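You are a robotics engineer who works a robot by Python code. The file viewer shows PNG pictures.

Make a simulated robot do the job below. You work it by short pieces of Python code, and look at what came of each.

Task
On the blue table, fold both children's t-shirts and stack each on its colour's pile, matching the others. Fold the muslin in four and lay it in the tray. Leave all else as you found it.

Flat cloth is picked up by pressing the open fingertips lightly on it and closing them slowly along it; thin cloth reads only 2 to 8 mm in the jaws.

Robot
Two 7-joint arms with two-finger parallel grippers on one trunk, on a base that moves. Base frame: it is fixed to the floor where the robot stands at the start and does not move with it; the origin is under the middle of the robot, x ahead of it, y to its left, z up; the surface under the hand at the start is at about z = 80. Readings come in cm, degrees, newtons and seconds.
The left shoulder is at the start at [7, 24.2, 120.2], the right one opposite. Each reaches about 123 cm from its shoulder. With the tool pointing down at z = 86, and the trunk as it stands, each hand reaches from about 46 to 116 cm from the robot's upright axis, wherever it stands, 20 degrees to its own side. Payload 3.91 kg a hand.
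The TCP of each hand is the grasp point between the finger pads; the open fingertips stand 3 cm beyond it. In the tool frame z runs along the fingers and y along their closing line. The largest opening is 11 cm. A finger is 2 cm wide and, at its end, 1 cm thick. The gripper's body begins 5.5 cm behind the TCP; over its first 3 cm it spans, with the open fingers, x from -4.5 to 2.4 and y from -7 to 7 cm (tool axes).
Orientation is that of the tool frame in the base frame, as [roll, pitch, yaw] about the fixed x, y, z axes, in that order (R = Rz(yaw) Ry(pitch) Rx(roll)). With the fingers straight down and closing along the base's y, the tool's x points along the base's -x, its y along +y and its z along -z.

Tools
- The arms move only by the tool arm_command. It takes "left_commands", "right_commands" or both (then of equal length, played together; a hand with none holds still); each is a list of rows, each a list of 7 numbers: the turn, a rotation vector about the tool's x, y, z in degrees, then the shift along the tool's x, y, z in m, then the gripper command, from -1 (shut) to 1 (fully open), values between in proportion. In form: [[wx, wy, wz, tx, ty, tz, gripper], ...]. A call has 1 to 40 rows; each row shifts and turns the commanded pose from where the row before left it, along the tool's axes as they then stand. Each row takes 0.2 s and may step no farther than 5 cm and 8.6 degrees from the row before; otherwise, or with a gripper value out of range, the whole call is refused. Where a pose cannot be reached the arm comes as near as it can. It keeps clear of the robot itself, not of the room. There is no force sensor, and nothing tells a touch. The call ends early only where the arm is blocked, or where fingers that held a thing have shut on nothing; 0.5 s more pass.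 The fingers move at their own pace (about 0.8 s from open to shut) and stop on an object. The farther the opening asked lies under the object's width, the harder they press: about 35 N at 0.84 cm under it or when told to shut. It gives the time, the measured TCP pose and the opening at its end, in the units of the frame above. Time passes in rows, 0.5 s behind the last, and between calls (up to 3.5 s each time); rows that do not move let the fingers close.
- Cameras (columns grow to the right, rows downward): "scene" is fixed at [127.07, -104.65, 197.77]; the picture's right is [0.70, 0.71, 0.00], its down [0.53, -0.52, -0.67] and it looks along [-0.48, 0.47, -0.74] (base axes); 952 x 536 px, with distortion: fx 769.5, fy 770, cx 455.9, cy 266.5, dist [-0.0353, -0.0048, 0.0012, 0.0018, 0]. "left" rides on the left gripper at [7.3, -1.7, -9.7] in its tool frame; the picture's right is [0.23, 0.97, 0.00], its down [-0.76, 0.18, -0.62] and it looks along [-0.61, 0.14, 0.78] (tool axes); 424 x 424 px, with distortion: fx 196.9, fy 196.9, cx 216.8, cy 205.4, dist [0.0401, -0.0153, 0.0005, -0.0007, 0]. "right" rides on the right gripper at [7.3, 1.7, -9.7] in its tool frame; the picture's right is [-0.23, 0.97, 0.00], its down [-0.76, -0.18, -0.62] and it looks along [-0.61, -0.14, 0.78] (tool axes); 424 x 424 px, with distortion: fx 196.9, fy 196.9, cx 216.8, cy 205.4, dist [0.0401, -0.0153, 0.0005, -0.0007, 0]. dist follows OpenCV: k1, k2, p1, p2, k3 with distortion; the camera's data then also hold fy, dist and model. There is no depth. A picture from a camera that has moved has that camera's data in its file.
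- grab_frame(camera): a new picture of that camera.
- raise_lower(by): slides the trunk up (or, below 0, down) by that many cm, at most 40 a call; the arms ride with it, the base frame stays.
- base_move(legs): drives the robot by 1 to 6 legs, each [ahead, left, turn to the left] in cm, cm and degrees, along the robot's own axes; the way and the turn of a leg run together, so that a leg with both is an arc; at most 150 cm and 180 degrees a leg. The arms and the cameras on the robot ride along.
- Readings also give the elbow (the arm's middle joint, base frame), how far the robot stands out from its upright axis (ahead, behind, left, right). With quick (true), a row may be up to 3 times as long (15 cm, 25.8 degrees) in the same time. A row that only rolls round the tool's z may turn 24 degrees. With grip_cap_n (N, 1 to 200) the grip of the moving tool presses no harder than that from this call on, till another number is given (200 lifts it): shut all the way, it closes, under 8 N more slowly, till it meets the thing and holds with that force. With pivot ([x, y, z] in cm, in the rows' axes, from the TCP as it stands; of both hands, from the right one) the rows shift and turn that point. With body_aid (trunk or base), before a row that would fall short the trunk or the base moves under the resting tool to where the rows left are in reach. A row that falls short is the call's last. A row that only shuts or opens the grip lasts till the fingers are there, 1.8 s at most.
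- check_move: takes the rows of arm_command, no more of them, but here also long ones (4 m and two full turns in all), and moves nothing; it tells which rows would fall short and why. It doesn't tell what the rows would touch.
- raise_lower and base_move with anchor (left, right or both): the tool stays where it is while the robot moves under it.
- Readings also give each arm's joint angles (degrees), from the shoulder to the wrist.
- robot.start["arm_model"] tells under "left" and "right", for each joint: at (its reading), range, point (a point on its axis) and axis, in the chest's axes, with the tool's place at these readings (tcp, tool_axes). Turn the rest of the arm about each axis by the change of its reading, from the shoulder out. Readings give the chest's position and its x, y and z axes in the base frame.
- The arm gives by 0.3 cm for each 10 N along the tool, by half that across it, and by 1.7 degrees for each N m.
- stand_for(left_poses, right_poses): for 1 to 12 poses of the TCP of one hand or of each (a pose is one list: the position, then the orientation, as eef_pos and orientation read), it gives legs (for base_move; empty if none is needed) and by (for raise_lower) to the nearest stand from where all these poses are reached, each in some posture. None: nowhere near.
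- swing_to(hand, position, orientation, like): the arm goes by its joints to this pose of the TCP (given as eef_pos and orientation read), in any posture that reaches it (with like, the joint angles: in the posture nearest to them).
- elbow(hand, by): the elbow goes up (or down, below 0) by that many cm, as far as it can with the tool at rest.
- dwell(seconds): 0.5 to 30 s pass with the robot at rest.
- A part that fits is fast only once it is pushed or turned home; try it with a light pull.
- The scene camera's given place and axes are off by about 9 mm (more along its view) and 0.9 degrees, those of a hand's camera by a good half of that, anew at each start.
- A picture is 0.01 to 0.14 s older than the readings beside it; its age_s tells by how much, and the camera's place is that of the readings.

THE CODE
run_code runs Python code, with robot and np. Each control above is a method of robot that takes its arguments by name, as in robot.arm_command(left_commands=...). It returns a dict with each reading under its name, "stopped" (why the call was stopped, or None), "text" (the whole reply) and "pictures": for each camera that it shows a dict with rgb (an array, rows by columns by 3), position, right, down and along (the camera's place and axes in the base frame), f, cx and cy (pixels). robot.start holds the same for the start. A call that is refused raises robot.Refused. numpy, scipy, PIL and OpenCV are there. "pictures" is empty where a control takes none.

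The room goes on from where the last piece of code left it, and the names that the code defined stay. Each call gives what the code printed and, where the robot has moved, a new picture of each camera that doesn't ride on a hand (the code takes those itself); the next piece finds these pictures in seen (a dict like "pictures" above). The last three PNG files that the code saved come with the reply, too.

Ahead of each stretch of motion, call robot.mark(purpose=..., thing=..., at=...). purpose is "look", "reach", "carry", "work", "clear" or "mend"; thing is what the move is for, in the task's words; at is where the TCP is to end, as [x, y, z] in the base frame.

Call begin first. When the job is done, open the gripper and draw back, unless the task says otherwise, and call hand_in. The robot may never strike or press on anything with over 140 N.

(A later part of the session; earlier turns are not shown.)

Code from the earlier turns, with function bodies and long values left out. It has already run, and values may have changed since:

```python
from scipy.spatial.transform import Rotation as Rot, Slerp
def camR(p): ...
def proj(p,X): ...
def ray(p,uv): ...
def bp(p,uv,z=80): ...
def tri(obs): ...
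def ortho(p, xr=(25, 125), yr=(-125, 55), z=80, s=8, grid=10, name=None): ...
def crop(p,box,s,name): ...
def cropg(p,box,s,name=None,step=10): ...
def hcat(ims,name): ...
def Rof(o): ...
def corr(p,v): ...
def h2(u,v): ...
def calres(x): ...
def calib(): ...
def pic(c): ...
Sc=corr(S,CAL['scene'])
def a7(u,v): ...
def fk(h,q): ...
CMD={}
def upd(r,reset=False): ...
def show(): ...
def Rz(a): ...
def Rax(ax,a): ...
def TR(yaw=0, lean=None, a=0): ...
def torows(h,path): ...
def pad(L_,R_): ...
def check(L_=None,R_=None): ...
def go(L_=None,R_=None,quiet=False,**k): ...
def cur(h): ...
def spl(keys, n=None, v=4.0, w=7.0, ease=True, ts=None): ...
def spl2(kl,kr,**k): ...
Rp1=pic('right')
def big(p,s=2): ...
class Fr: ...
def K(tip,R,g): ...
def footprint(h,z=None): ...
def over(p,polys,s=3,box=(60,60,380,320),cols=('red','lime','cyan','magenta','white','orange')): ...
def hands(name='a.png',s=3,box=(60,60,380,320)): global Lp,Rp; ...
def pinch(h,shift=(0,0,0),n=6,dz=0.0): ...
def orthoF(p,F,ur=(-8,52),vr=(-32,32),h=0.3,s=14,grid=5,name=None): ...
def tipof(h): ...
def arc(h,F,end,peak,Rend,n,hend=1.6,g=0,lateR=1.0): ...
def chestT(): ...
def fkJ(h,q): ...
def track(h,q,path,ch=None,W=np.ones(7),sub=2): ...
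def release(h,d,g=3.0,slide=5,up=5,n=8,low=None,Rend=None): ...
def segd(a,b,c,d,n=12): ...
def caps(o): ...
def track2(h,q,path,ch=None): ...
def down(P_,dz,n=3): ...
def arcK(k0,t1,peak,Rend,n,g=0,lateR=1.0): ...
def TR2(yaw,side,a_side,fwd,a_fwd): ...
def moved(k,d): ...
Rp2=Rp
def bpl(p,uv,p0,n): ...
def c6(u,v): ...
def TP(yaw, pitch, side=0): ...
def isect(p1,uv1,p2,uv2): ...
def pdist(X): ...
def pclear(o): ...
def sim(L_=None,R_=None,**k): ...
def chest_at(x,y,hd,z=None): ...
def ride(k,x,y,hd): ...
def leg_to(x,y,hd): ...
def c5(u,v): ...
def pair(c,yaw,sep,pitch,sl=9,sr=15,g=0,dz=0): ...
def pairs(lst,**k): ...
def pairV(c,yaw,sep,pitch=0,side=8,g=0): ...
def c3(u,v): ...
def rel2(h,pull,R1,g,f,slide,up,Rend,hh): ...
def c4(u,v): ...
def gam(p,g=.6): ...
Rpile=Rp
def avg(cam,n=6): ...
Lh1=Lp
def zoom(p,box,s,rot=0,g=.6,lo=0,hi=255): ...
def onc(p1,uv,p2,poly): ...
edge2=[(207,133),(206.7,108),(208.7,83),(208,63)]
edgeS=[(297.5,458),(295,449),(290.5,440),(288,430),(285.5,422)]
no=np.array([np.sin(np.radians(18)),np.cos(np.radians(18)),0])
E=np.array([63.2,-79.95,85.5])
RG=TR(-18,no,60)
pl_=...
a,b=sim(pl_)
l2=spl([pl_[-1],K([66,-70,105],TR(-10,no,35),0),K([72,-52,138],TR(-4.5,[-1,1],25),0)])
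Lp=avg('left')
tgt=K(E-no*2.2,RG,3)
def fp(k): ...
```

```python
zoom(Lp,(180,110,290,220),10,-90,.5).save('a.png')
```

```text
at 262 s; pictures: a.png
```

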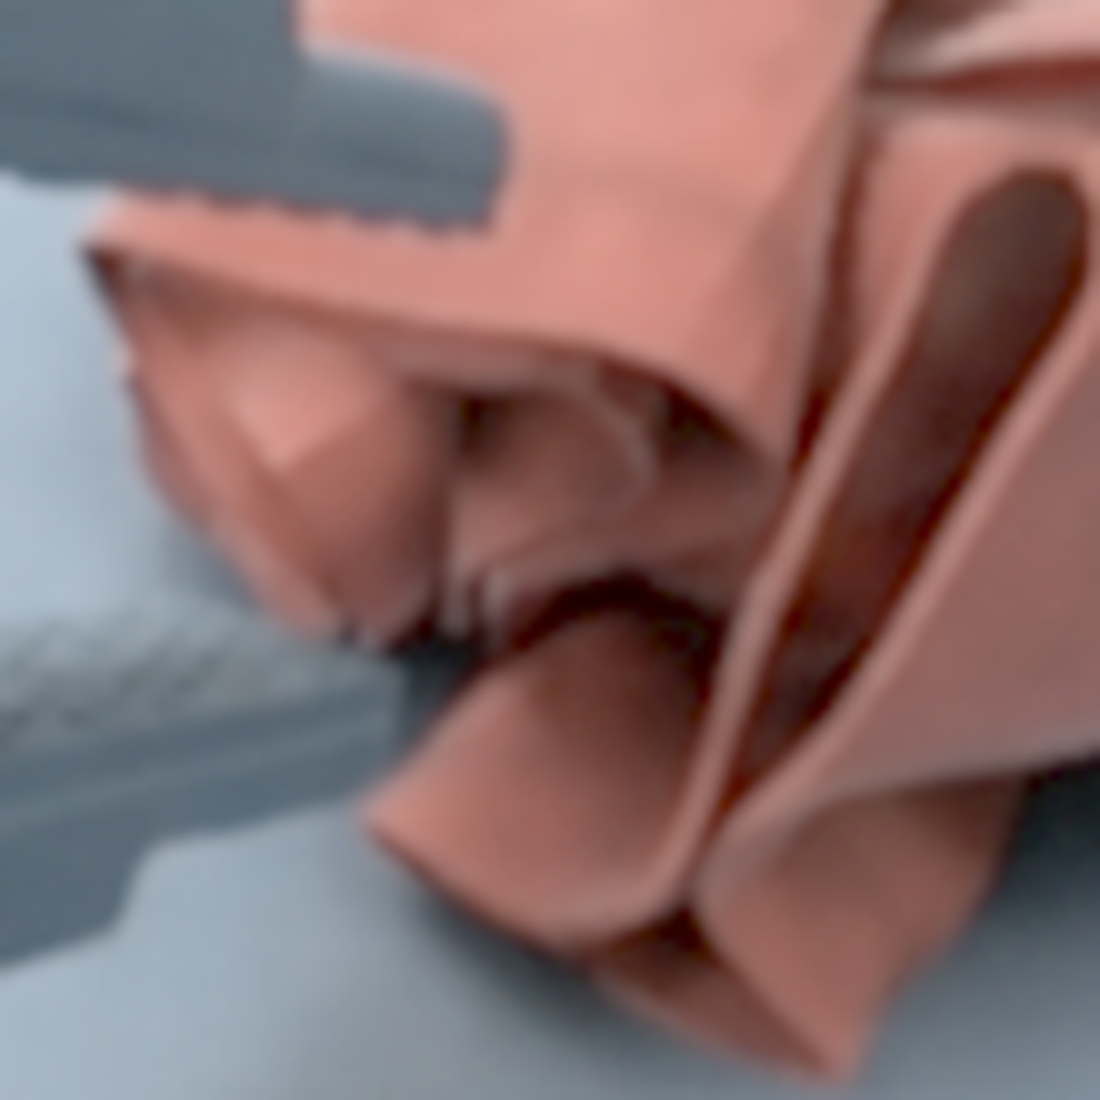

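```python
E=np.array([63.9,-80.25,85.15])
pl_=spl([cur('left'),K(E+no*.6,RG,2.9),K(E-no*2.3,RG,2.9)],v=1.3)
e=pl_[-1]; up_=RG[:,1]*np.sign(RG[2,1])
pl_+=[(e[0]+up_*s,RG,g) for s,g in((0,2.2),(.1,1.4),(.2,0),(.2,0),(.2,0))]
r=go(pl_); Lp=pic('left'); over(gam(Lp,.7),[],4,(100,40,340,260)).save('a.png')
```

```text
left [64.04, -80.03, 86.69] [-119.9, 0.0, 161.9] err [ 0.08  0.03 -0.13] [-0.1   0.03 -0.1 ] gap 0.3 
   q [74.7, 21.9, -100.9, 114.6, 88.4, -22.5, 68.1] elb [73.1, -15.0, 105.7]
right [93.0, -90.03, 102.88] [180.0, 0.0, 175.6] err [ 0.   -0.03 -0.12] [0.  0.  0.1] gap 3.97 
   q [97.5, 52.4, -97.3, 97.9, -86.2, 87.8, -134.5] elb [51.8, -119.6, 124.2]
t 265.5 base [13.68, -51.88, -4.0] chest [14.98, -52.33, 119.92] stopped None
at 266 s; pictures: scene, a.png
```

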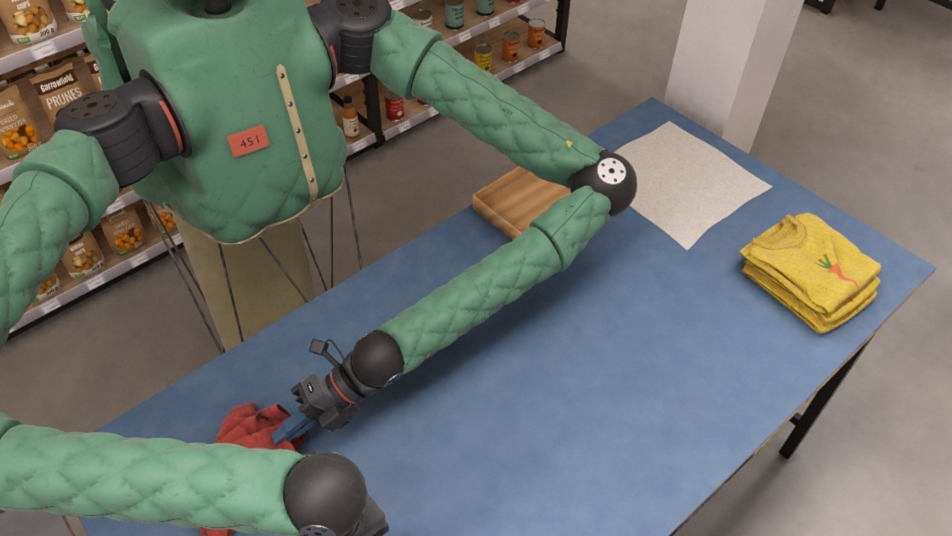

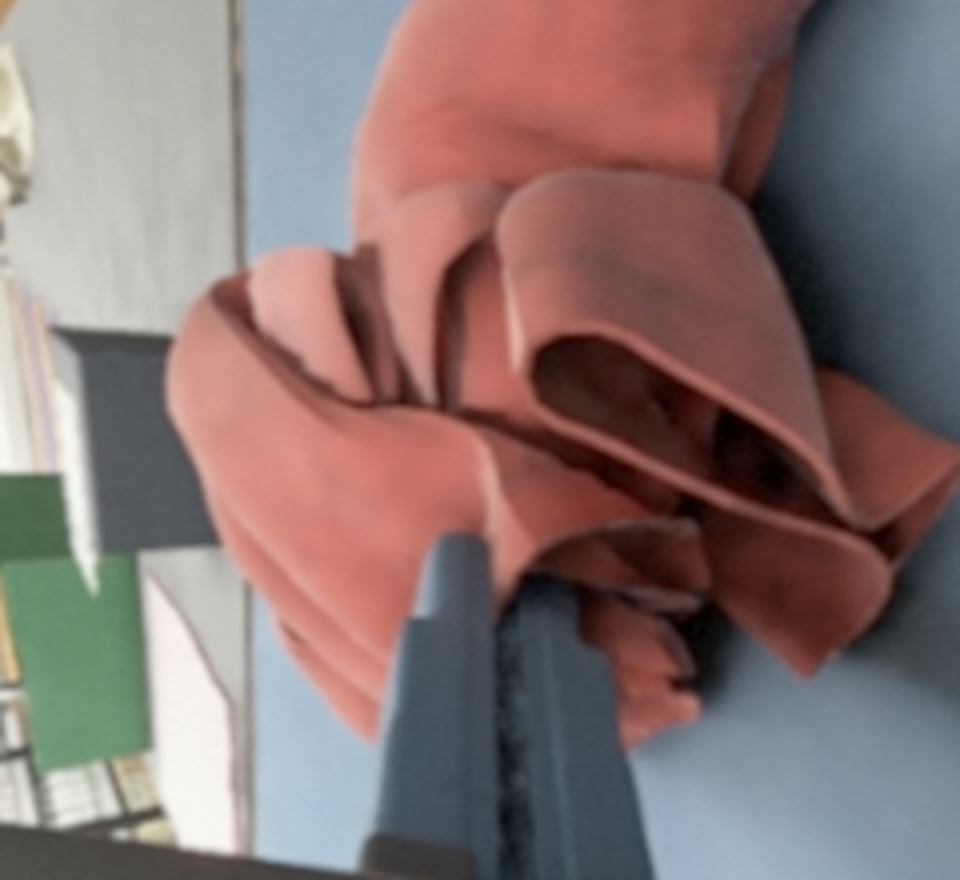

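```python
pl_=spl([cur('left'),K([63.5,-82,97],TR(-16,no,52),0),K([66,-73,116],TR(-12,no,42),0),K([74,-53,135],TR(-8,[-.3,1],38),0)],v=3.8)
a,b=sim(pl_); check(pl_)
robot.mark(purpose='work',thing='red t-shirt (lift by the hem so that it unfolds)',at=list(pl_[-1][0]))
r=go(pl_); Lp=pic('left');Sp=pic('scene'); big(gam(Lp,.7),2).save('a.png'); cropg(gam(Sp,.7),(340,60,620,420),3,name='c.png',step=40)
```

```text
min clearance 16.7 (parts 3,4) at row 6
L elbow min z 105.7 at [ 73.34 -15.39 105.7 ] end [ 60.27   6.72 137.43] miss 0.0 
   qmin [  75.   21. -101.  114.   89.  -68.   67.] qmax [116.  48. -80. 122. 115. -23.  83.] qend [116.  48. -80. 120. 114. -68.  74.]
R elbow min z 123.9 at [  52.4  -119.21  123.9 ] end [  52.4  -119.21  123.9 ] miss 0.0 
   qmin [  97.   52.  -97.   96.  -86.   88. -136.] qmax [  97.   52.  -97.   96.  -86.   88. -136.] qend [  97.   52.  -97.   96.  -86.   88. -136.]
pillar clearance 32.3 at row 20
left 21 rows; max step 0.038 2.9
every row is in reach
left [73.36, -51.15, 137.33] [-144.7, 14.9, 176.8] err [-0.11  0.08 -0.03] [0.07 0.   0.04] gap 0.29 
   q [116.1, 48.2, -79.4, 121.1, 114.5, -67.9, 75.3] elb [59.6, 7.1, 137.7]
right [93.04, -90.01, 102.92] [180.0, 0.0, 175.6] err [ 0.04 -0.01 -0.08] [0.  0.  0.1] gap 3.97 
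   q [97.7, 52.4, -97.6, 97.7, -86.0, 87.5, -134.8] elb [51.7, -119.7, 124.4]
t 270.1 base [13.68, -51.88, -4.0] chest [14.91, -52.09, 119.99] stopped None
at 272 s; pictures: scene, a.png, c.png
```

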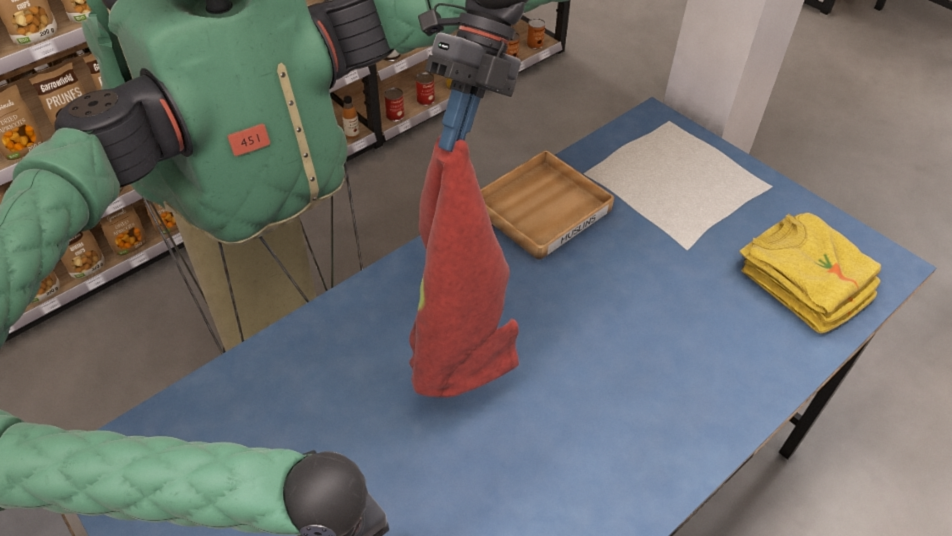

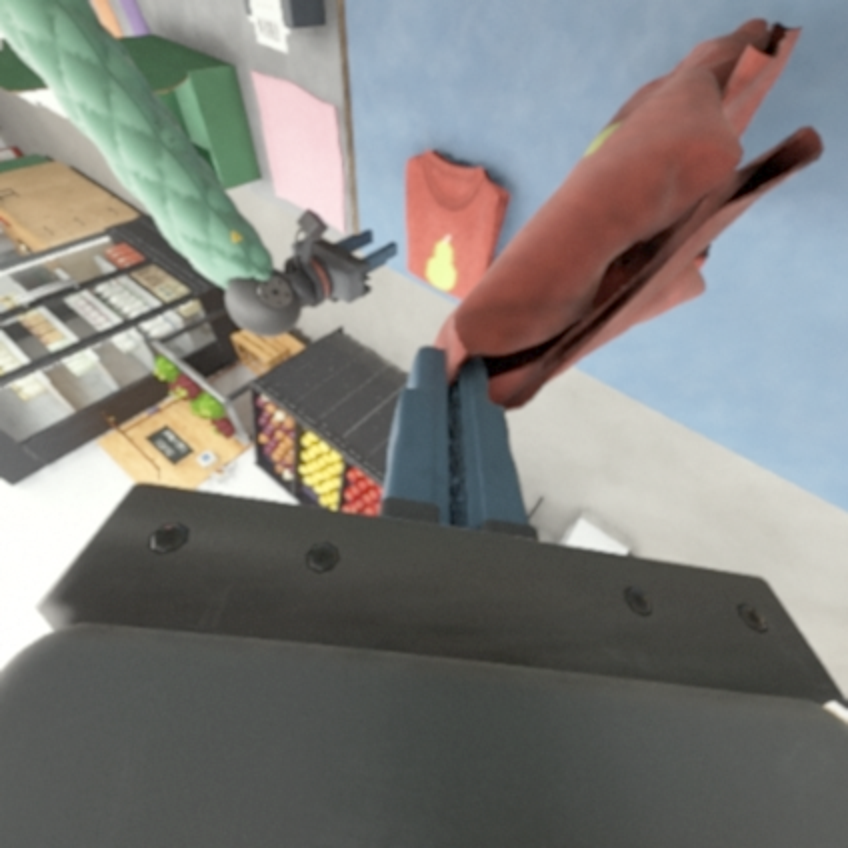

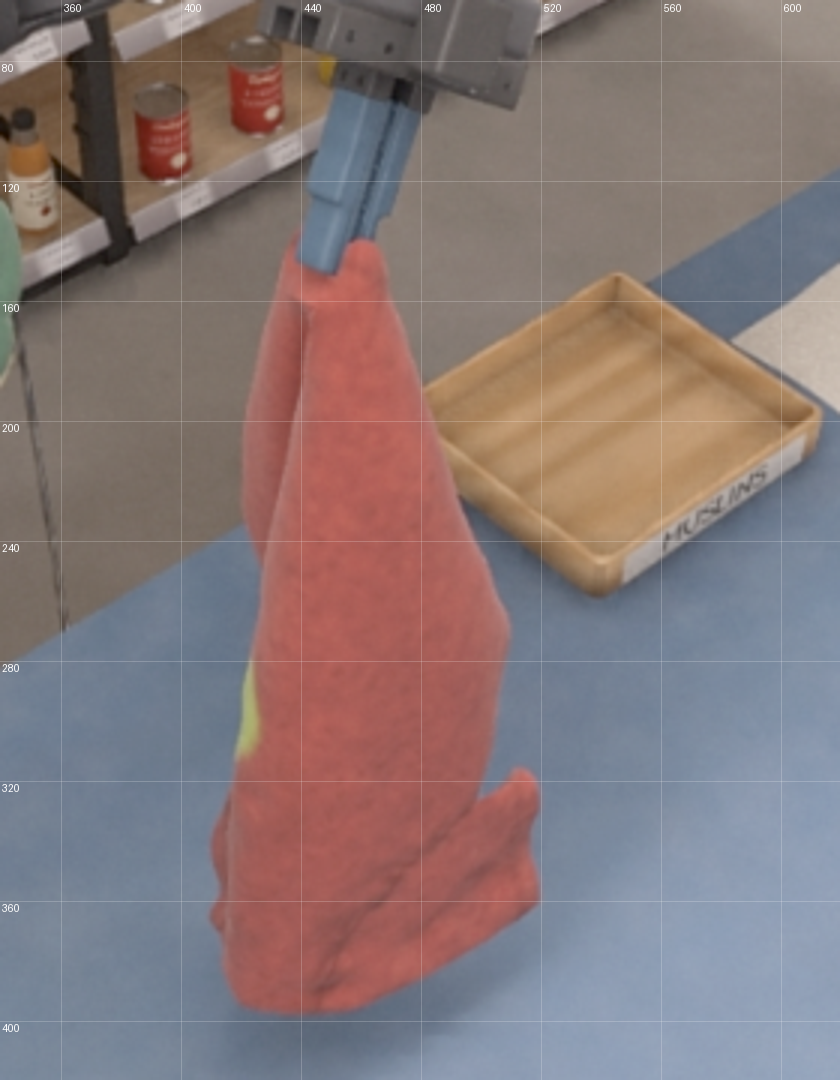

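```python
Lp=avg('left',3); Sp=avg('scene',3); t=tipof('left')
zoom(Lp,(200,0,424,230),5,0,.6).save('a.png')
for nm,uv in [('loop end',(408,68)),('bulge',(368,78)),('corner',(352,145)),('cuff',(398,15)),('top fold',(257,203))]:
    X,e=onc(Lp,uv,Sp,[(467,150),(490,220),(510,270),(500,325),(515,316),(519,360)]); print(nm,(X-t).round(1),round(e,2))
    d=ray(Lp,uv); o=Lp['position']; print('   at 17 cm',[ (o+d*s-t).round(1).tolist() for s in (20,25,30)])
```

```text
loop end [-6.2  7.6 -8.4] 1.29
   at 17 cm [[-6.6, 6.7, -10.7], [-5.7, 6.9, -15.6], [-4.9, 7.0, -20.6]]
bulge [-5.4  6.3 -7.1] 1.64
   at 17 cm [[-5.7, 4.9, -10.5], [-4.6, 4.5, -15.4], [-3.5, 4.2, -20.2]]
corner [  5.9   6.3 -25.1] 0.01
   at 17 cm [[-1.6, 6.2, -9.1], [0.5, 6.3, -13.7], [2.6, 6.3, -18.2]]
cuff [-7.2  6.7 -8.1] 2.65
   at 17 cm [[-9.0, 4.7, -10.9], [-8.7, 4.3, -15.9], [-8.4, 4.0, -20.9]]
top fold [ 0.7  2.6 -1. ] 0.15
   at 17 cm [[4.3, 1.6, -4.2], [7.9, 0.5, -7.5], [11.5, -0.7, -10.7]]
at 275 s; pictures: a.png
```

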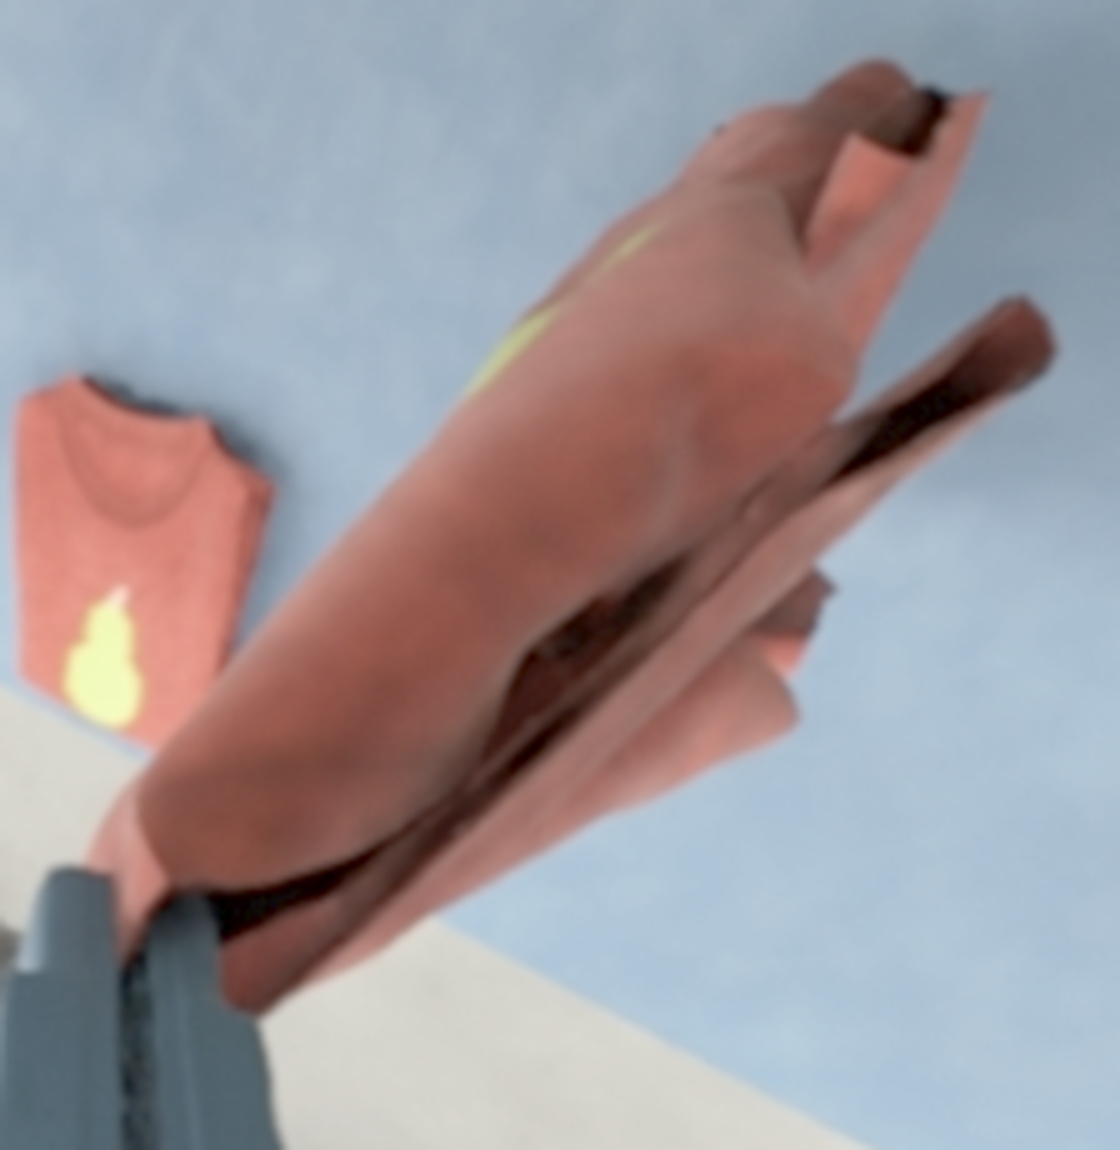

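```python
R0L=CMD['left'][1]; ang=68; T1=np.array([85,-49,133.])
pl_=spl([cur('left'),K(T1,Rz(ang)@R0L,0)],n=22)
C=T1+Rz(ang)@np.array([-5,7,-20.]); az=ang-3; dirA=Rz(az)[:,0]; print(C)
RRa=TP(az-90,0,-80)
pr_=spl([cur('right'),K([84,-80,108],TP(15,0,-45),5),K(C-dirA*8+[0,0,1],RRa,5)],n=22)
a,b=sim(pl_,pr_); check(pl_,pr_)
```

```text
[ 76.64 -51.01 113.  ]
min clearance 16.6 (parts 4,4) at row 21
L elbow min z 137.4 at [ 60.42   6.75 137.42] end [ 60.29   0.85 146.22] miss 0.0 
   qmin [115.  39. -97. 117.  86. -83.  75.] qmax [127.  47. -80. 121. 114. -67. 142.] qend [127.  39. -97. 117.  86. -83. 142.]
R elbow min z 120.4 at [  41.3  -125.77  120.4 ] end [  45.84 -120.13  137.54] miss 0.0 
   qmin [  90.   52. -133.   92.  -85.  -15. -135.] qmax [124.  66. -89. 137. -42.  90. -21.] qend [ 124.   54. -133.  137.  -61.  -15.  -23.]
pillar clearance 32.2 at row 2
left 22 rows; max step 0.006 3.8
right 22 rows; max step 0.041 7.5
every row is in reach
at 275 s; pictures: scene
```

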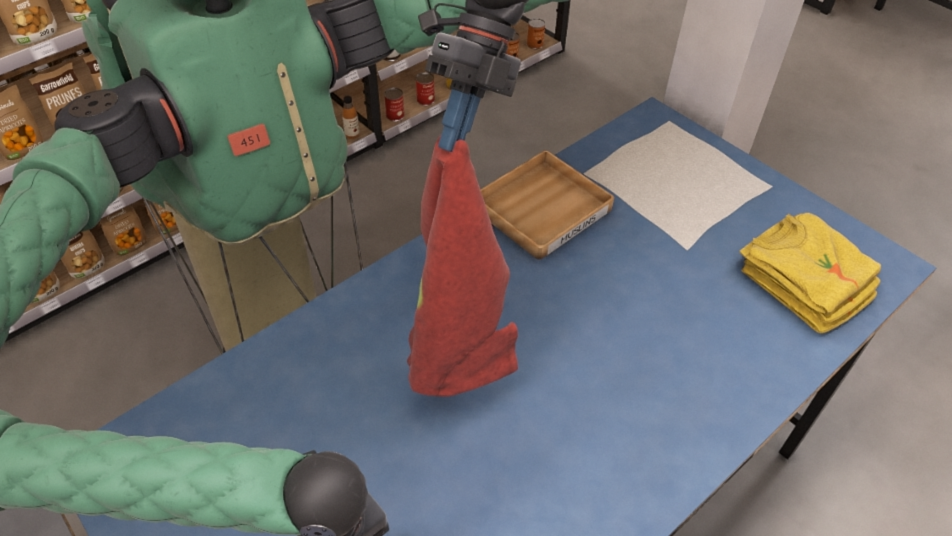

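```python
for ang,T1,daz,sl in [(75,[95,-49,134.],4,-76),(78,[93,-50,136.],6,-78)]:
    T1=np.array(T1)
    pl_=spl([cur('left'),K(T1,Rz(ang)@R0L,0)],n=22)
    C=T1+Rz(ang)@np.array([-5,7,-20.]); az=ang-3+daz; dirA=Rz(az)[:,0]; print(C)
    RRa=TP(az-90,0,sl)
    pr_=spl([cur('right'),K([89,-78,109],TP(30,0,-42),5),K(C-dirA*8+[0,0,1.5],RRa,5)],n=22)
    a,b=sim(pl_,pr_); check(pl_,pr_)
```

```text
[ 86.94 -52.02 114.  ]
min clearance 15.2 (parts 4,4) at row 21
L elbow min z 137.4 at [ 60.43   6.74 137.42] end [ 63.08  -3.14 146.14] miss 0.0 
   qmin [ 115.   34. -100.  104.   84.  -83.   75.] qmax [125.  47. -80. 120. 114. -67. 140.] qend [ 125.   34. -100.  104.   84.  -83.  140.]
R elbow min z 120.1 at [  49.74 -121.04  120.08] end [  50.12 -120.77  120.47] miss 0.0 
   qmin [  89.   49.  -98.   89.  -85.   23. -135.] qmax [ 97.  55. -87. 117. -36.  94. -53.] qend [ 90.  55. -90. 117. -39.  23. -53.]
pillar clearance 32.3 at row 0
left 22 rows; max step 0.011 4.2
right 22 rows; max step 0.026 6.9
every row is in reach
[ 85.11 -53.44 116.  ]
min clearance 15.8 (parts 4,4) at row 21
L elbow min z 137.4 at [ 60.43   6.73 137.43] end [ 62.46  -4.34 148.13] miss 0.0 
   qmin [ 115.   33. -100.  104.   85.  -86.   75.] qmax [127.  47. -80. 120. 114. -68. 144.] qend [ 127.   33. -100.  104.   85.  -86.  144.]
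R elbow min z 119.2 at [  49.08 -121.47  119.2 ] end [  49.08 -121.47  119.2 ] miss 0.0 
   qmin [  88.   49.  -98.   89.  -85.   30. -135.] qmax [ 97.  56. -85. 116. -31.  93. -61.] qend [ 88.  56. -85. 116. -31.  30. -61.]
pillar clearance 32.3 at row 0
left 22 rows; max step 0.01 4.3
right 22 rows; max step 0.026 6.7
every row is in reach
at 275 s; pictures: scene
```

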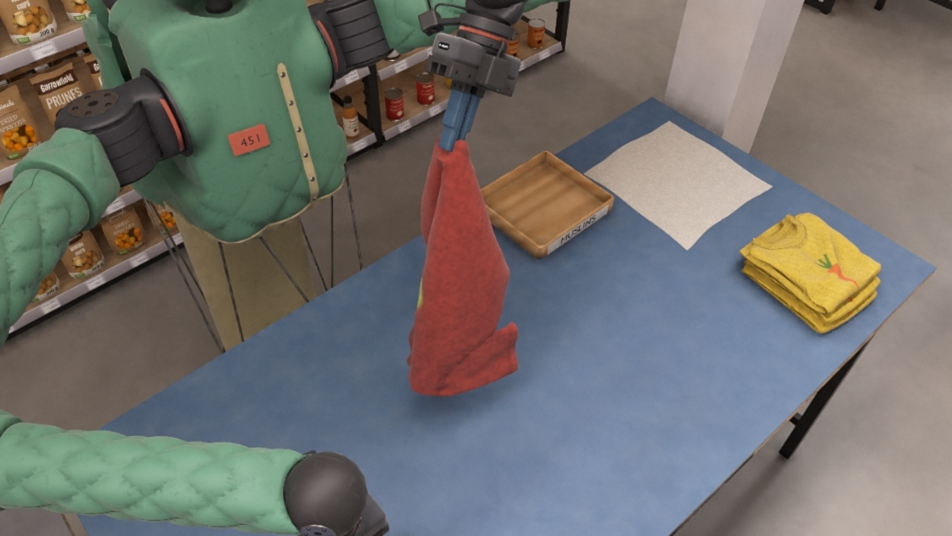

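```python
print([bp(Lp,h2(*uv),80).round() for uv in [(235,68),(260,180),(283,25),(325,22)]])
robot.mark(purpose='reach',thing='red t-shirt (right hem corner)',at=list(C))
r=go(pl_,pr_); Lp=pic('left');Rp=pic('right');Sp=pic('scene'); hcat([big(gam(Lp,.7),2),big(gam(Rp,.7),2)],'a.png'); cropg(gam(Sp,.7),(440,160,720,520),3,name='c.png',step=40)
```

```text
[array([  81., -150.,   80.]), array([ 103., -152.,   80.]), array([  73., -130.,   80.]), array([  72., -119.,   80.])]
left [91.01, -50.16, 138.39] [-144.6, 15.1, -105.2] err [-0.15 -0.01  0.03] [ 0.18 -0.08  0.01] gap 0.29 
   q [127.6, 34.0, -98.5, 105.7, 85.3, -86.8, 144.4] elb [61.9, -3.8, 148.3]
right [83.38, -64.33, 118.08] [179.9, -78.4, 81.1] err [-0.02 -0.09 -0.04] [ 0.39 -0.08  0.  ] gap 4.98 
   q [88.3, 56.6, -85.0, 117.2, -31.8, 28.6, -59.7] elb [48.8, -122.0, 119.4]
t 280.2 base [13.68, -51.88, -4.0] chest [14.91, -52.18, 120.04] stopped None
at 282 s; pictures: scene, a.png, c.png
```

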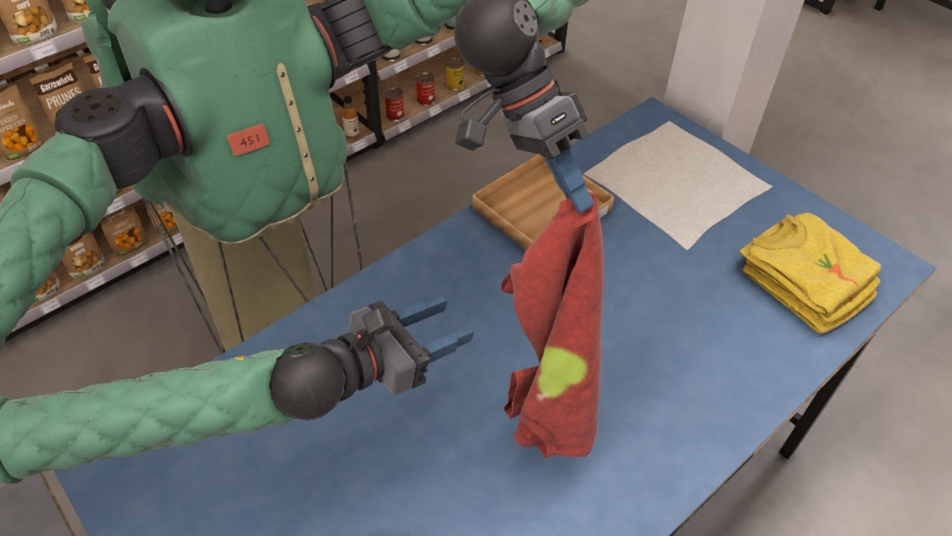

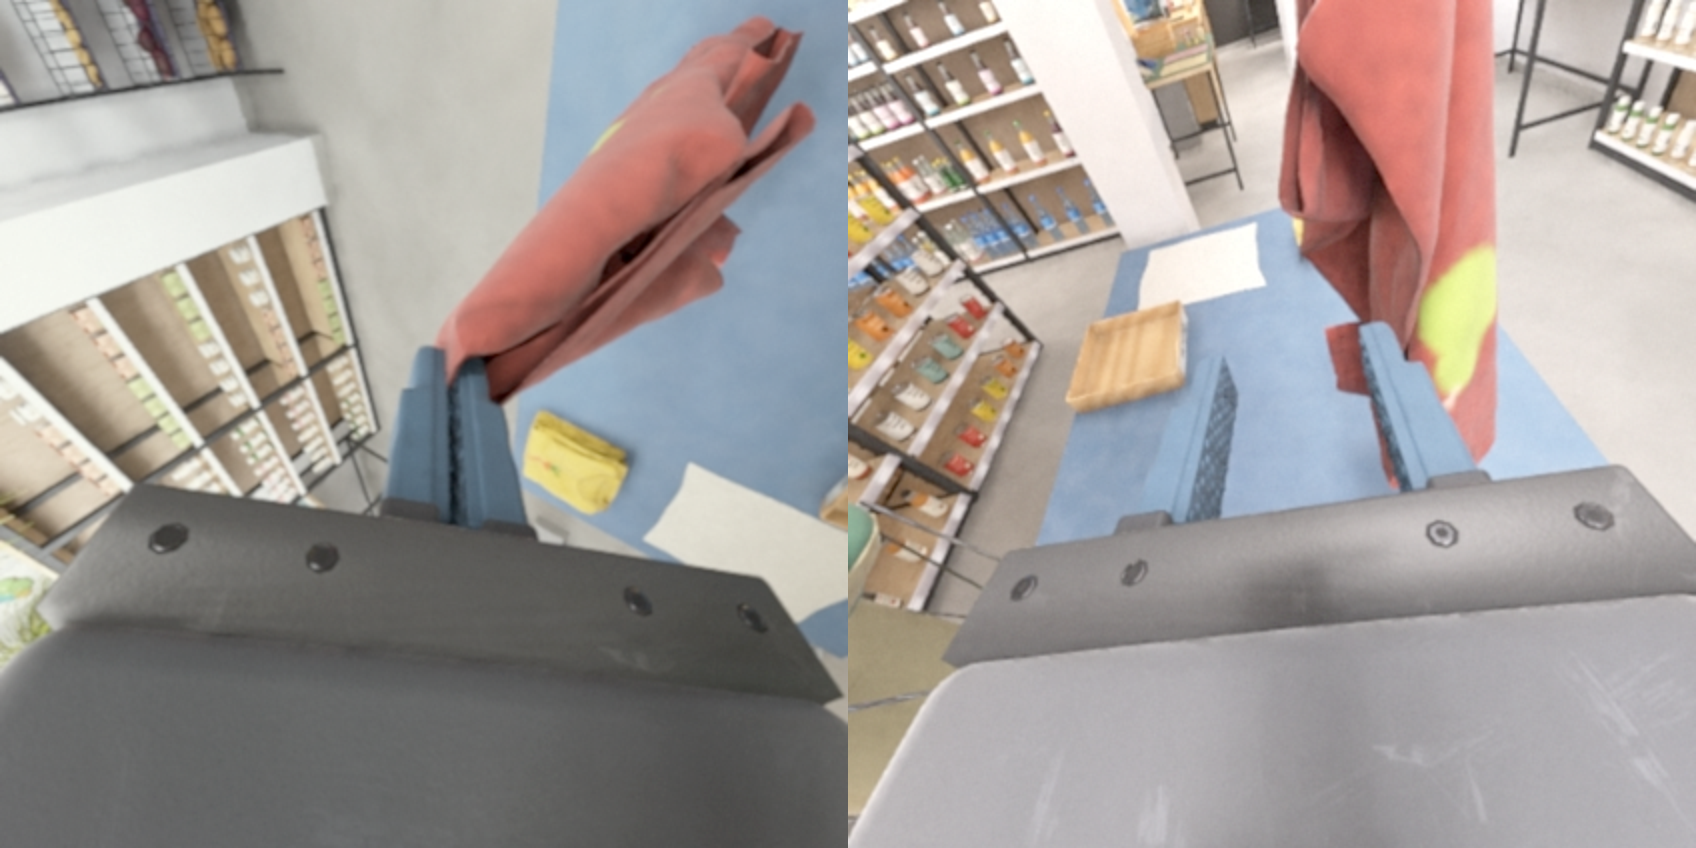

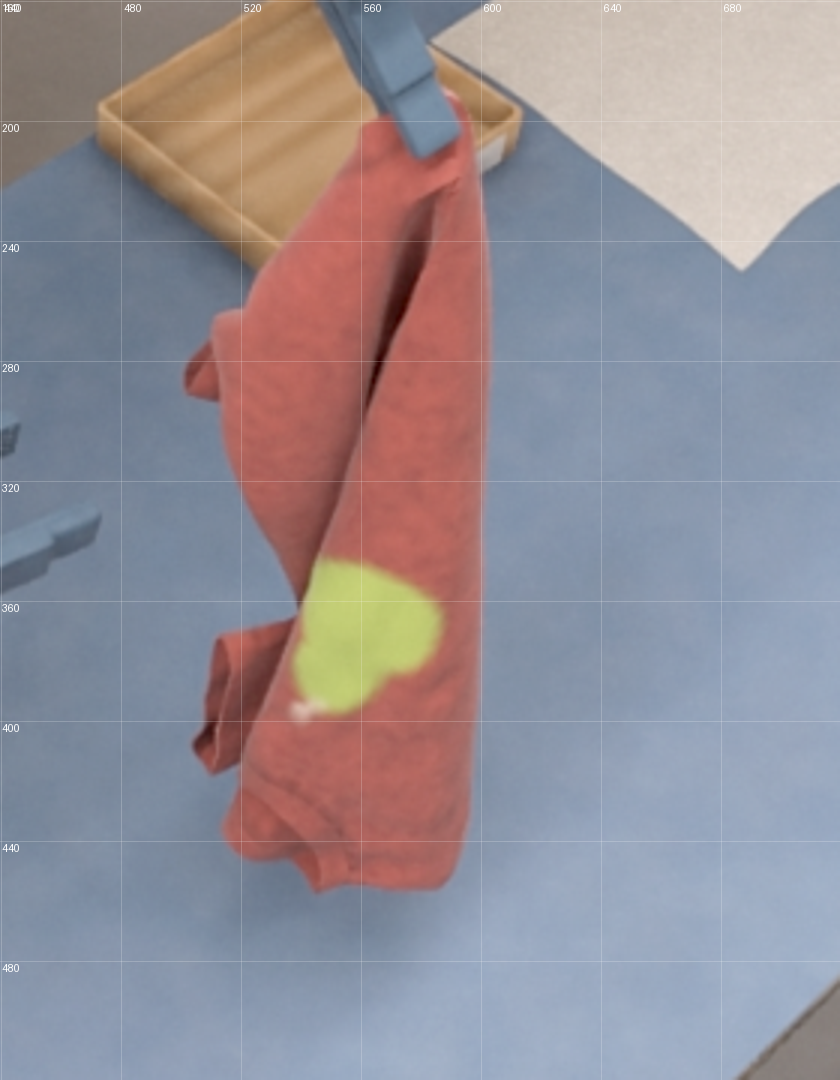

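```python
Lp=avg('left',3);Rp=avg('right',3);Sp=avg('scene',3)
hcat([cropg(gam(Rp,.75),(200,0,330,170),6,step=10),cropg(gam(Lp,.75),(290,0,424,170),6,step=10)],'a.png'); cropg(gam(Sp,.7),(485,230,585,330),8,name='c.png',step=10)
```

```text
at 282 s; pictures: a.png, c.png
```

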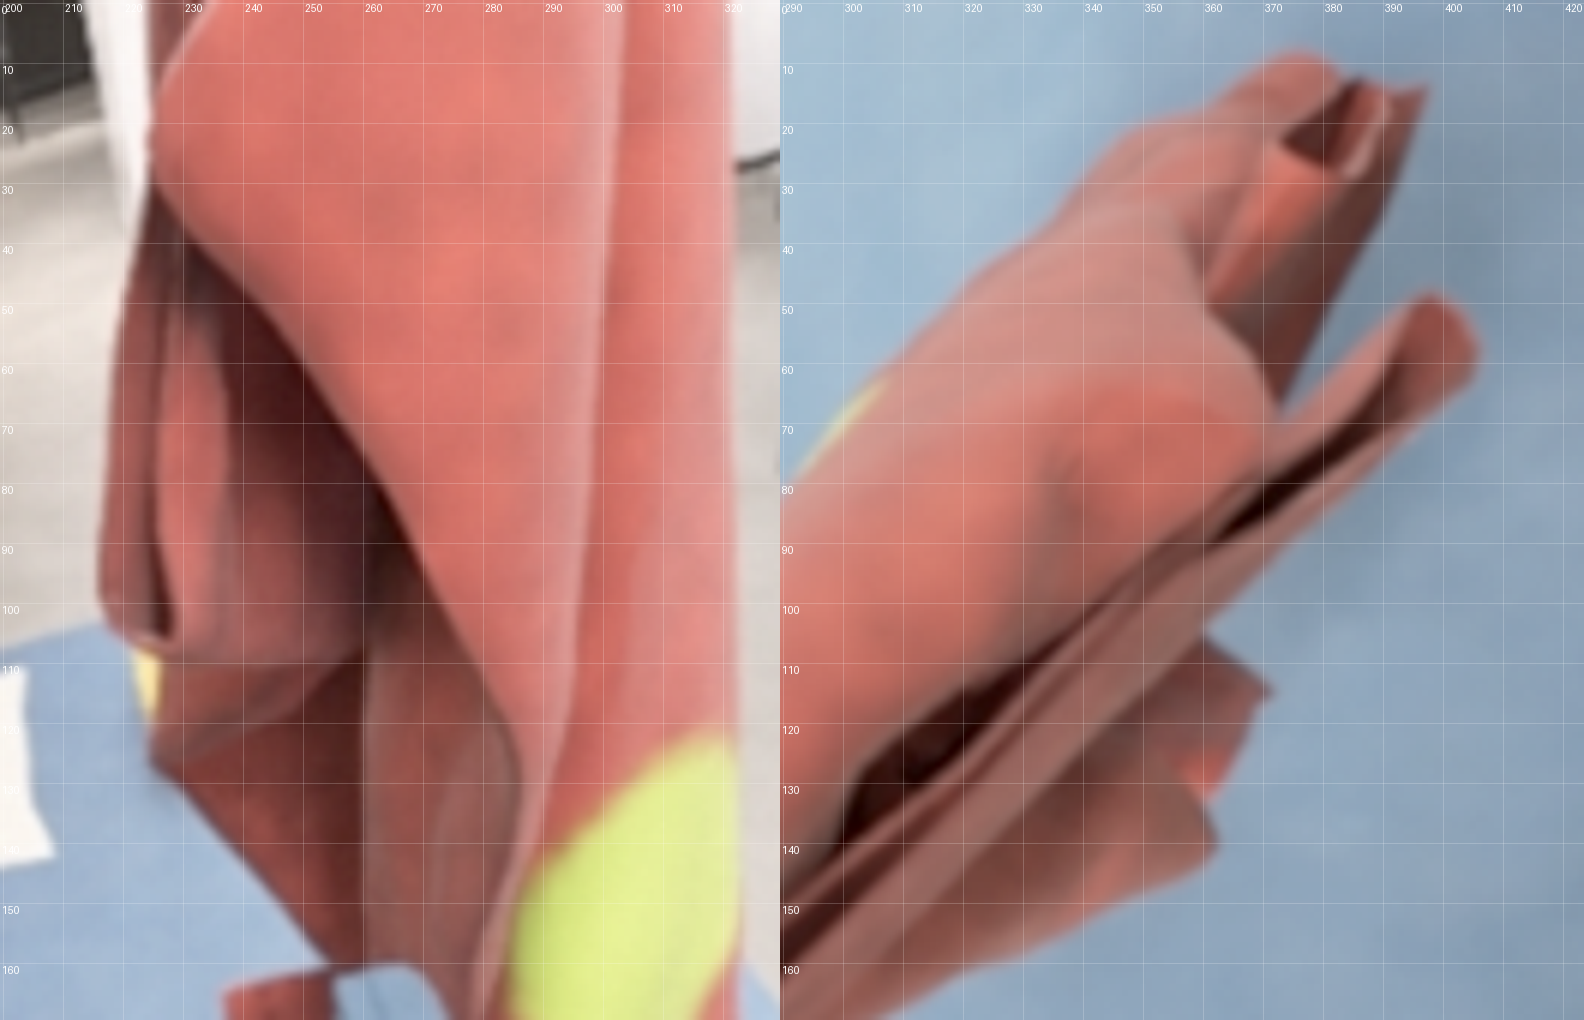

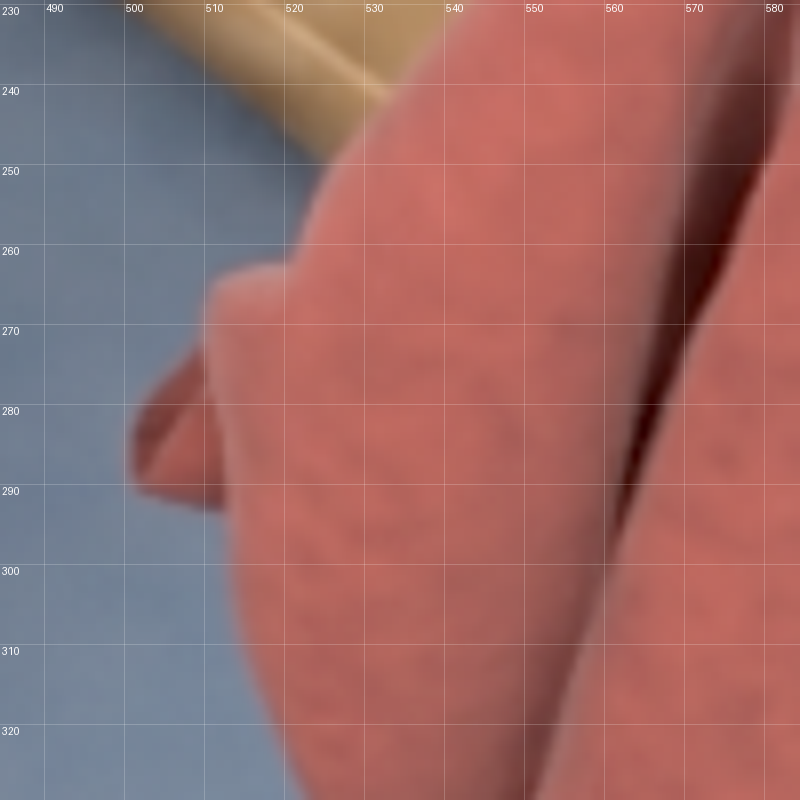

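```python
C,e=tri([(Rp,(223,105.5)),(Lp,(399.5,51)),(Sp,(501,288))]); print('corner',C,np.round(e,2))
X,e=tri([(Rp,(224.5,25)),(Lp,(371,70)),(Sp,(510.5,266))]); print('other lobe',X,np.round(e,2))
hemL=[(404,62),(390,76),(370,95),(350,113),(330,132),(310,152)]
for uv in [(216,98),(217,75),(220,50)]: print('outer ply',uv,onc(Rp,uv,Lp,[(405,58),(394,70),(380,82),(360,94),(340,110),(320,130)])[0])
for uv in [(228,103),(225.5,80),(226.5,55)]: print('inner ply',uv,onc(Rp,uv,Lp,[(395,50),(388,62),(378,72),(362,86),(345,100),(325,120)])[0])
print('seam',onc(Sp,(512,293),Rp,[(226,108),(240,110),(260,108)]))
print('fold',tri([(Rp,(224,127)),(Lp,(362,140))]))
```

```text
corner [ 85.82 -55.19 120.  ] [0.07 0.15 0.1 ]
other lobe [ 86.89 -54.85 124.86] [0.11 0.1  0.16]
outer ply (216, 98) [ 85.4  -54.74 120.52]
outer ply (217, 75) [ 85.92 -54.04 121.89]
outer ply (220, 50) [ 86.59 -53.48 123.26]
inner ply (228, 103) [ 86.25 -55.24 120.04]
inner ply (225.5, 80) [ 86.44 -54.59 121.53]
inner ply (226.5, 55) [ 86.93 -54.02 122.95]
seam (array([ 86.73, -54.09, 118.89]), np.float64(0.0016038057026431672))
fold (array([ 86.83, -44.14, 112.  ]), [np.float64(0.040410247796226005), np.float64(0.04041024779622292)])
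at 282 s; pictures: none, as the robot has not moved
```

```python
az=76; RRa=TP(az-90,0,-82); zz=RRa[:,2]; G=np.array([86.5,-52.5,120.5])
pr_=spl([cur('right'),K(G-zz*5.2,RRa,3.6),K(G,RRa,3.6)],v=1.8)
a,b=sim(None,pr_)
r=go(None,pr_); Lp=pic('left');Rp=pic('right');Sp=pic('scene')
hcat([cropg(gam(Rp,.75),(140,40,320,240),5,step=20),cropg(gam(Lp,.75),(290,0,424,170),6,step=20)],'a.png')
```

```text
min clearance 9.6 (parts 4,4) at row 7
L elbow min z 147.8 at [ 62.67  -4.31 147.79] end [ 62.67  -4.31 147.79] miss 0.0 
   qmin [127.  33. -99. 104.  85. -86. 144.] qmax [127.  33. -99. 104.  85. -86. 144.] qend [127.  33. -99. 104.  85. -86. 144.]
R elbow min z 119.4 at [  49.36 -121.37  119.41] end [  55.49 -116.54  122.02] miss 0.0 
   qmin [ 88.  48. -89. 115. -35.  16. -60.] qmax [ 93.  56. -85. 117. -31.  29. -53.] qend [ 93.  48. -89. 115. -35.  16. -53.]
pillar clearance 43.1 at row 4
left [91.03, -50.12, 138.39] [-144.6, 15.1, -105.2] err [-0.13  0.03  0.03] [ 0.18 -0.08  0.01] gap 0.29 
   q [128.0, 33.9, -98.9, 105.7, 85.6, -86.6, 144.4] elb [61.7, -3.9, 148.5]
right [85.77, -55.43, 120.9] [178.4, -81.9, 78.0] err [-0.01 -0.05 -0.02] [-0.15 -0.2   0.42] gap 3.67 
   q [94.2, 47.9, -90.2, 116.3, -34.6, 15.2, -53.1] elb [55.2, -116.9, 122.9]
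t 283.4 base [13.67, -51.88, -4.0] chest [14.97, -52.09, 119.92] stopped None
at 284 s; pictures: scene, a.png
```

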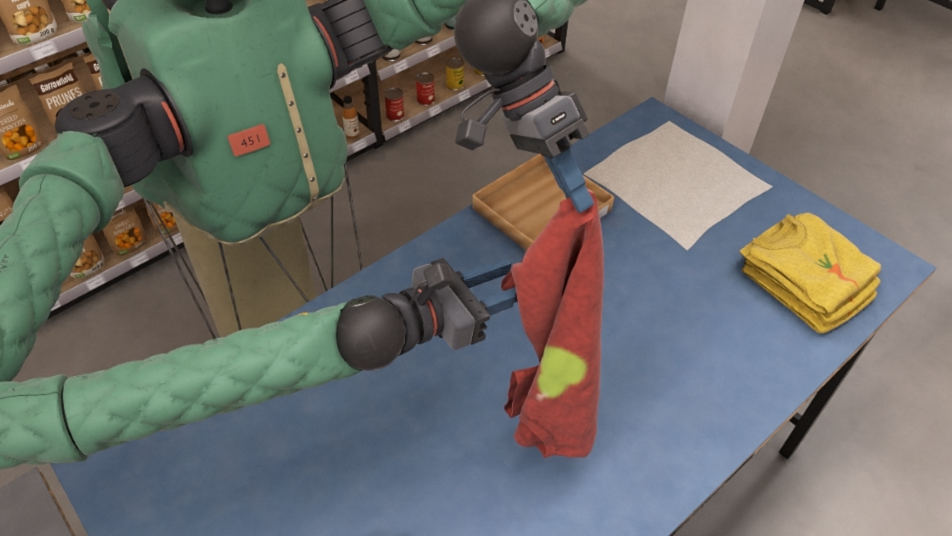

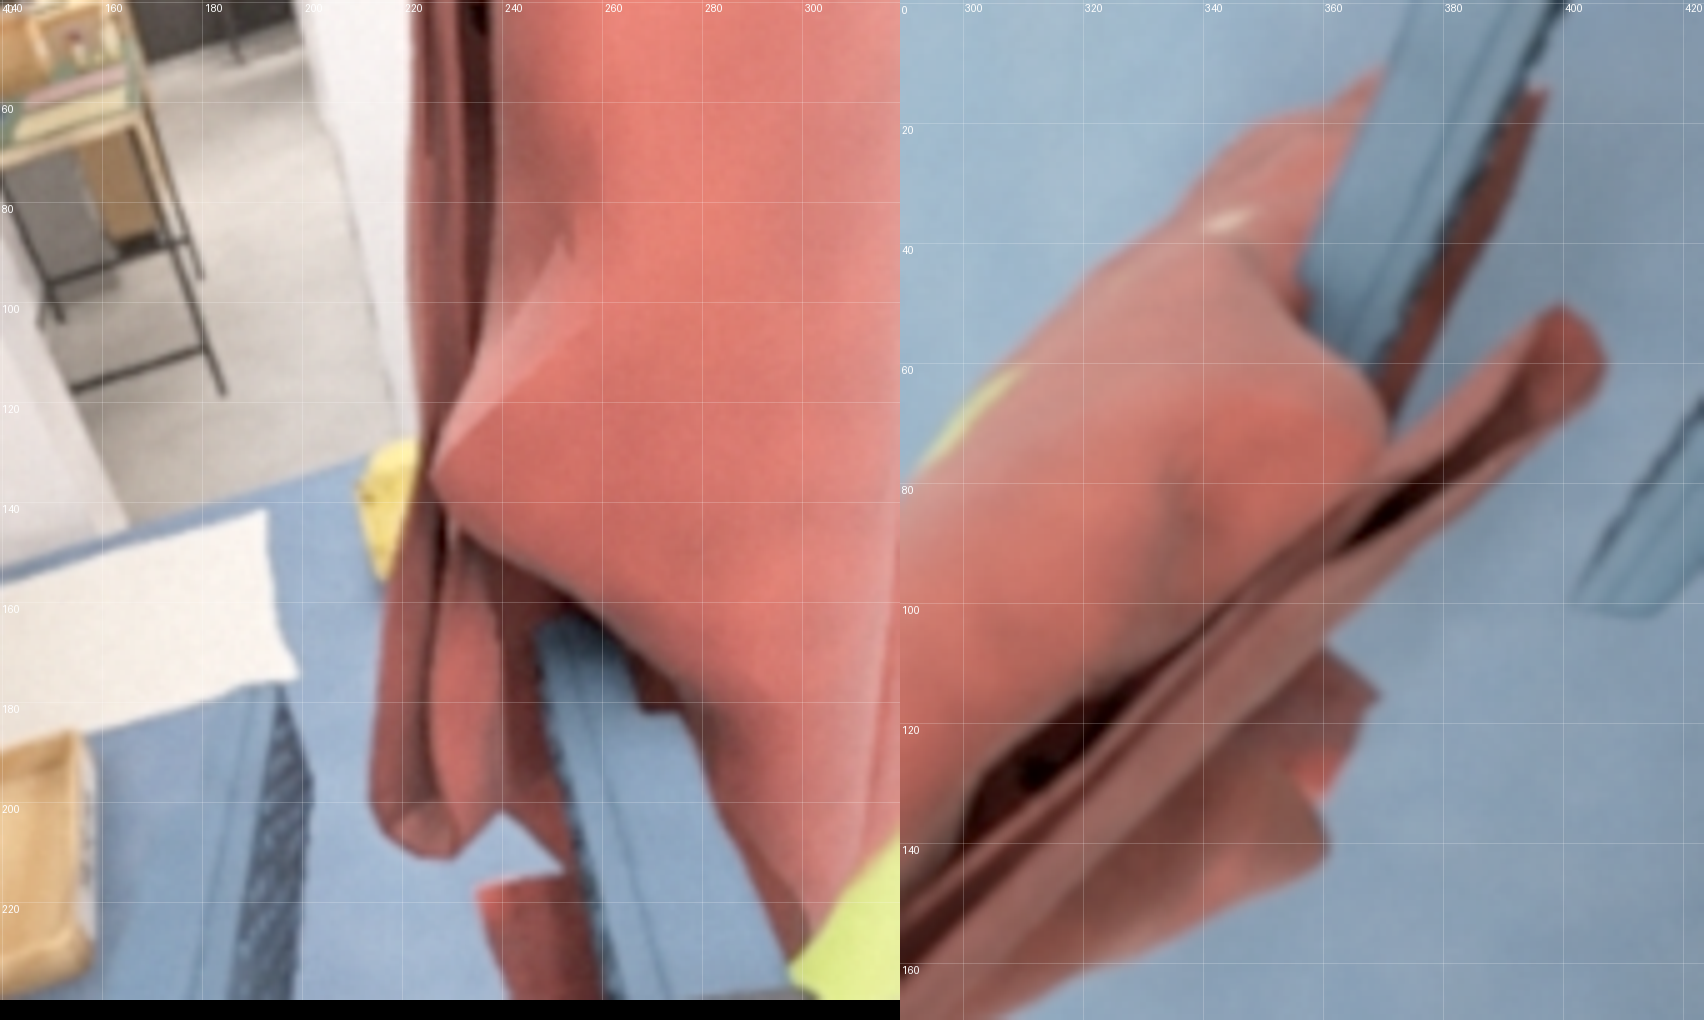

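```python
p,R,g=cur('right')
r=go(None,[(p,R,2.4),(p,R,1.2),(p,R,0),(p,R,0),(p,R,0)]); Rp=pic('right'); cropg(gam(Rp,.75),(140,40,320,240),4,step=20,name='a.png')
RL1=Rz(-55)@CMD['left'][1]; RL3=TP(-4.5,0,38); RL2=Slerp([0,1],Rot.from_matrix([RL1,RL3]))(.5).as_matrix()
seq=[(K([90,-47,136],RL1,0),K([84,-56,124],TP(-12,0,-72),0)),(K([86,-45,135],RL2,0),K([83,-59,130],TP(-8,0,-58),0)),(K([83,-44,134],RL3,0),K([82,-61,134],TP(-4.5,0,-48),0))]
pl_,pr_=pairs(seq,w=7.8); a,b=sim(pl_,pr_); check(pl_,pr_)
print([round(np.linalg.norm(l[0]+3*l[1][:,2]-r_[0]-3*r_[1][:,2]),1) for l,r_ in zip(pl_,pr_)])
```

```text
left [91.01, -50.13, 138.4] [-144.6, 15.1, -105.2] err [-0.15  0.02  0.04] [ 0.18 -0.08  0.01] gap 0.29 
   q [128.0, 33.9, -98.9, 105.7, 85.6, -86.6, 144.4] elb [61.7, -3.9, 148.5]
right [85.73, -55.43, 120.91] [-178.6, -82.2, 74.5] err [-0.05 -0.05 -0.01] [ 0.24  0.14 -0.11] gap 0.3 
   q [94.4, 47.9, -90.5, 116.5, -34.6, 14.4, -52.6] elb [55.1, -117.0, 122.9]
t 290.4 base [13.68, -51.88, -4.0] chest [14.95, -52.11, 119.93] stopped None
min clearance 9.6 (parts 4,4) at row 0
L elbow min z 129.2 at [ 61.73   8.43 129.17] end [ 61.73   8.43 129.17] miss 0.0 
   qmin [103.  33. -99. 104.  85. -86. -27.] qmax [127.  52. -71. 109. 125. -67. 143.] qend [103.  50. -71. 105. 125. -81. -27.]
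R elbow min z 122.2 at [  55.41 -116.57  122.18] end [  49.58 -115.81  141.37] miss 0.0 
   qmin [  93.   47. -101.  107.  -37.   16.  -54.] qmax [124.  51. -89. 116. -34.  56. -38.] qend [ 124.   47. -101.  107.  -37.   56.  -38.]
pillar clearance 29.2 at row 17
left 26 rows; max step 0.007 7.4
right 26 rows; max step 0.011 2.1
every row is in reach
[np.float64(17.0), np.float64(17.0), np.float64(17.0), np.float64(17.0), np.float64(16.9), np.float64(16.8), np.float64(16.6), np.float64(16.5), np.float64(16.3), np.float64(16.1), np.float64(16.0), np.float64(15.7), np.float64(15.4), np.float64(15.2), np.float64(15.1), np.float64(15.1), np.float64(15.2), np.float64(15.4), np.float64(15.6), np.float64(15.9), np.float64(16.2), np.float64(16.5), np.float64(16.7), np.float64(16.9), np.float64(17.0), np.float64(17.0)]
at 290 s; pictures: scene, a.png
```

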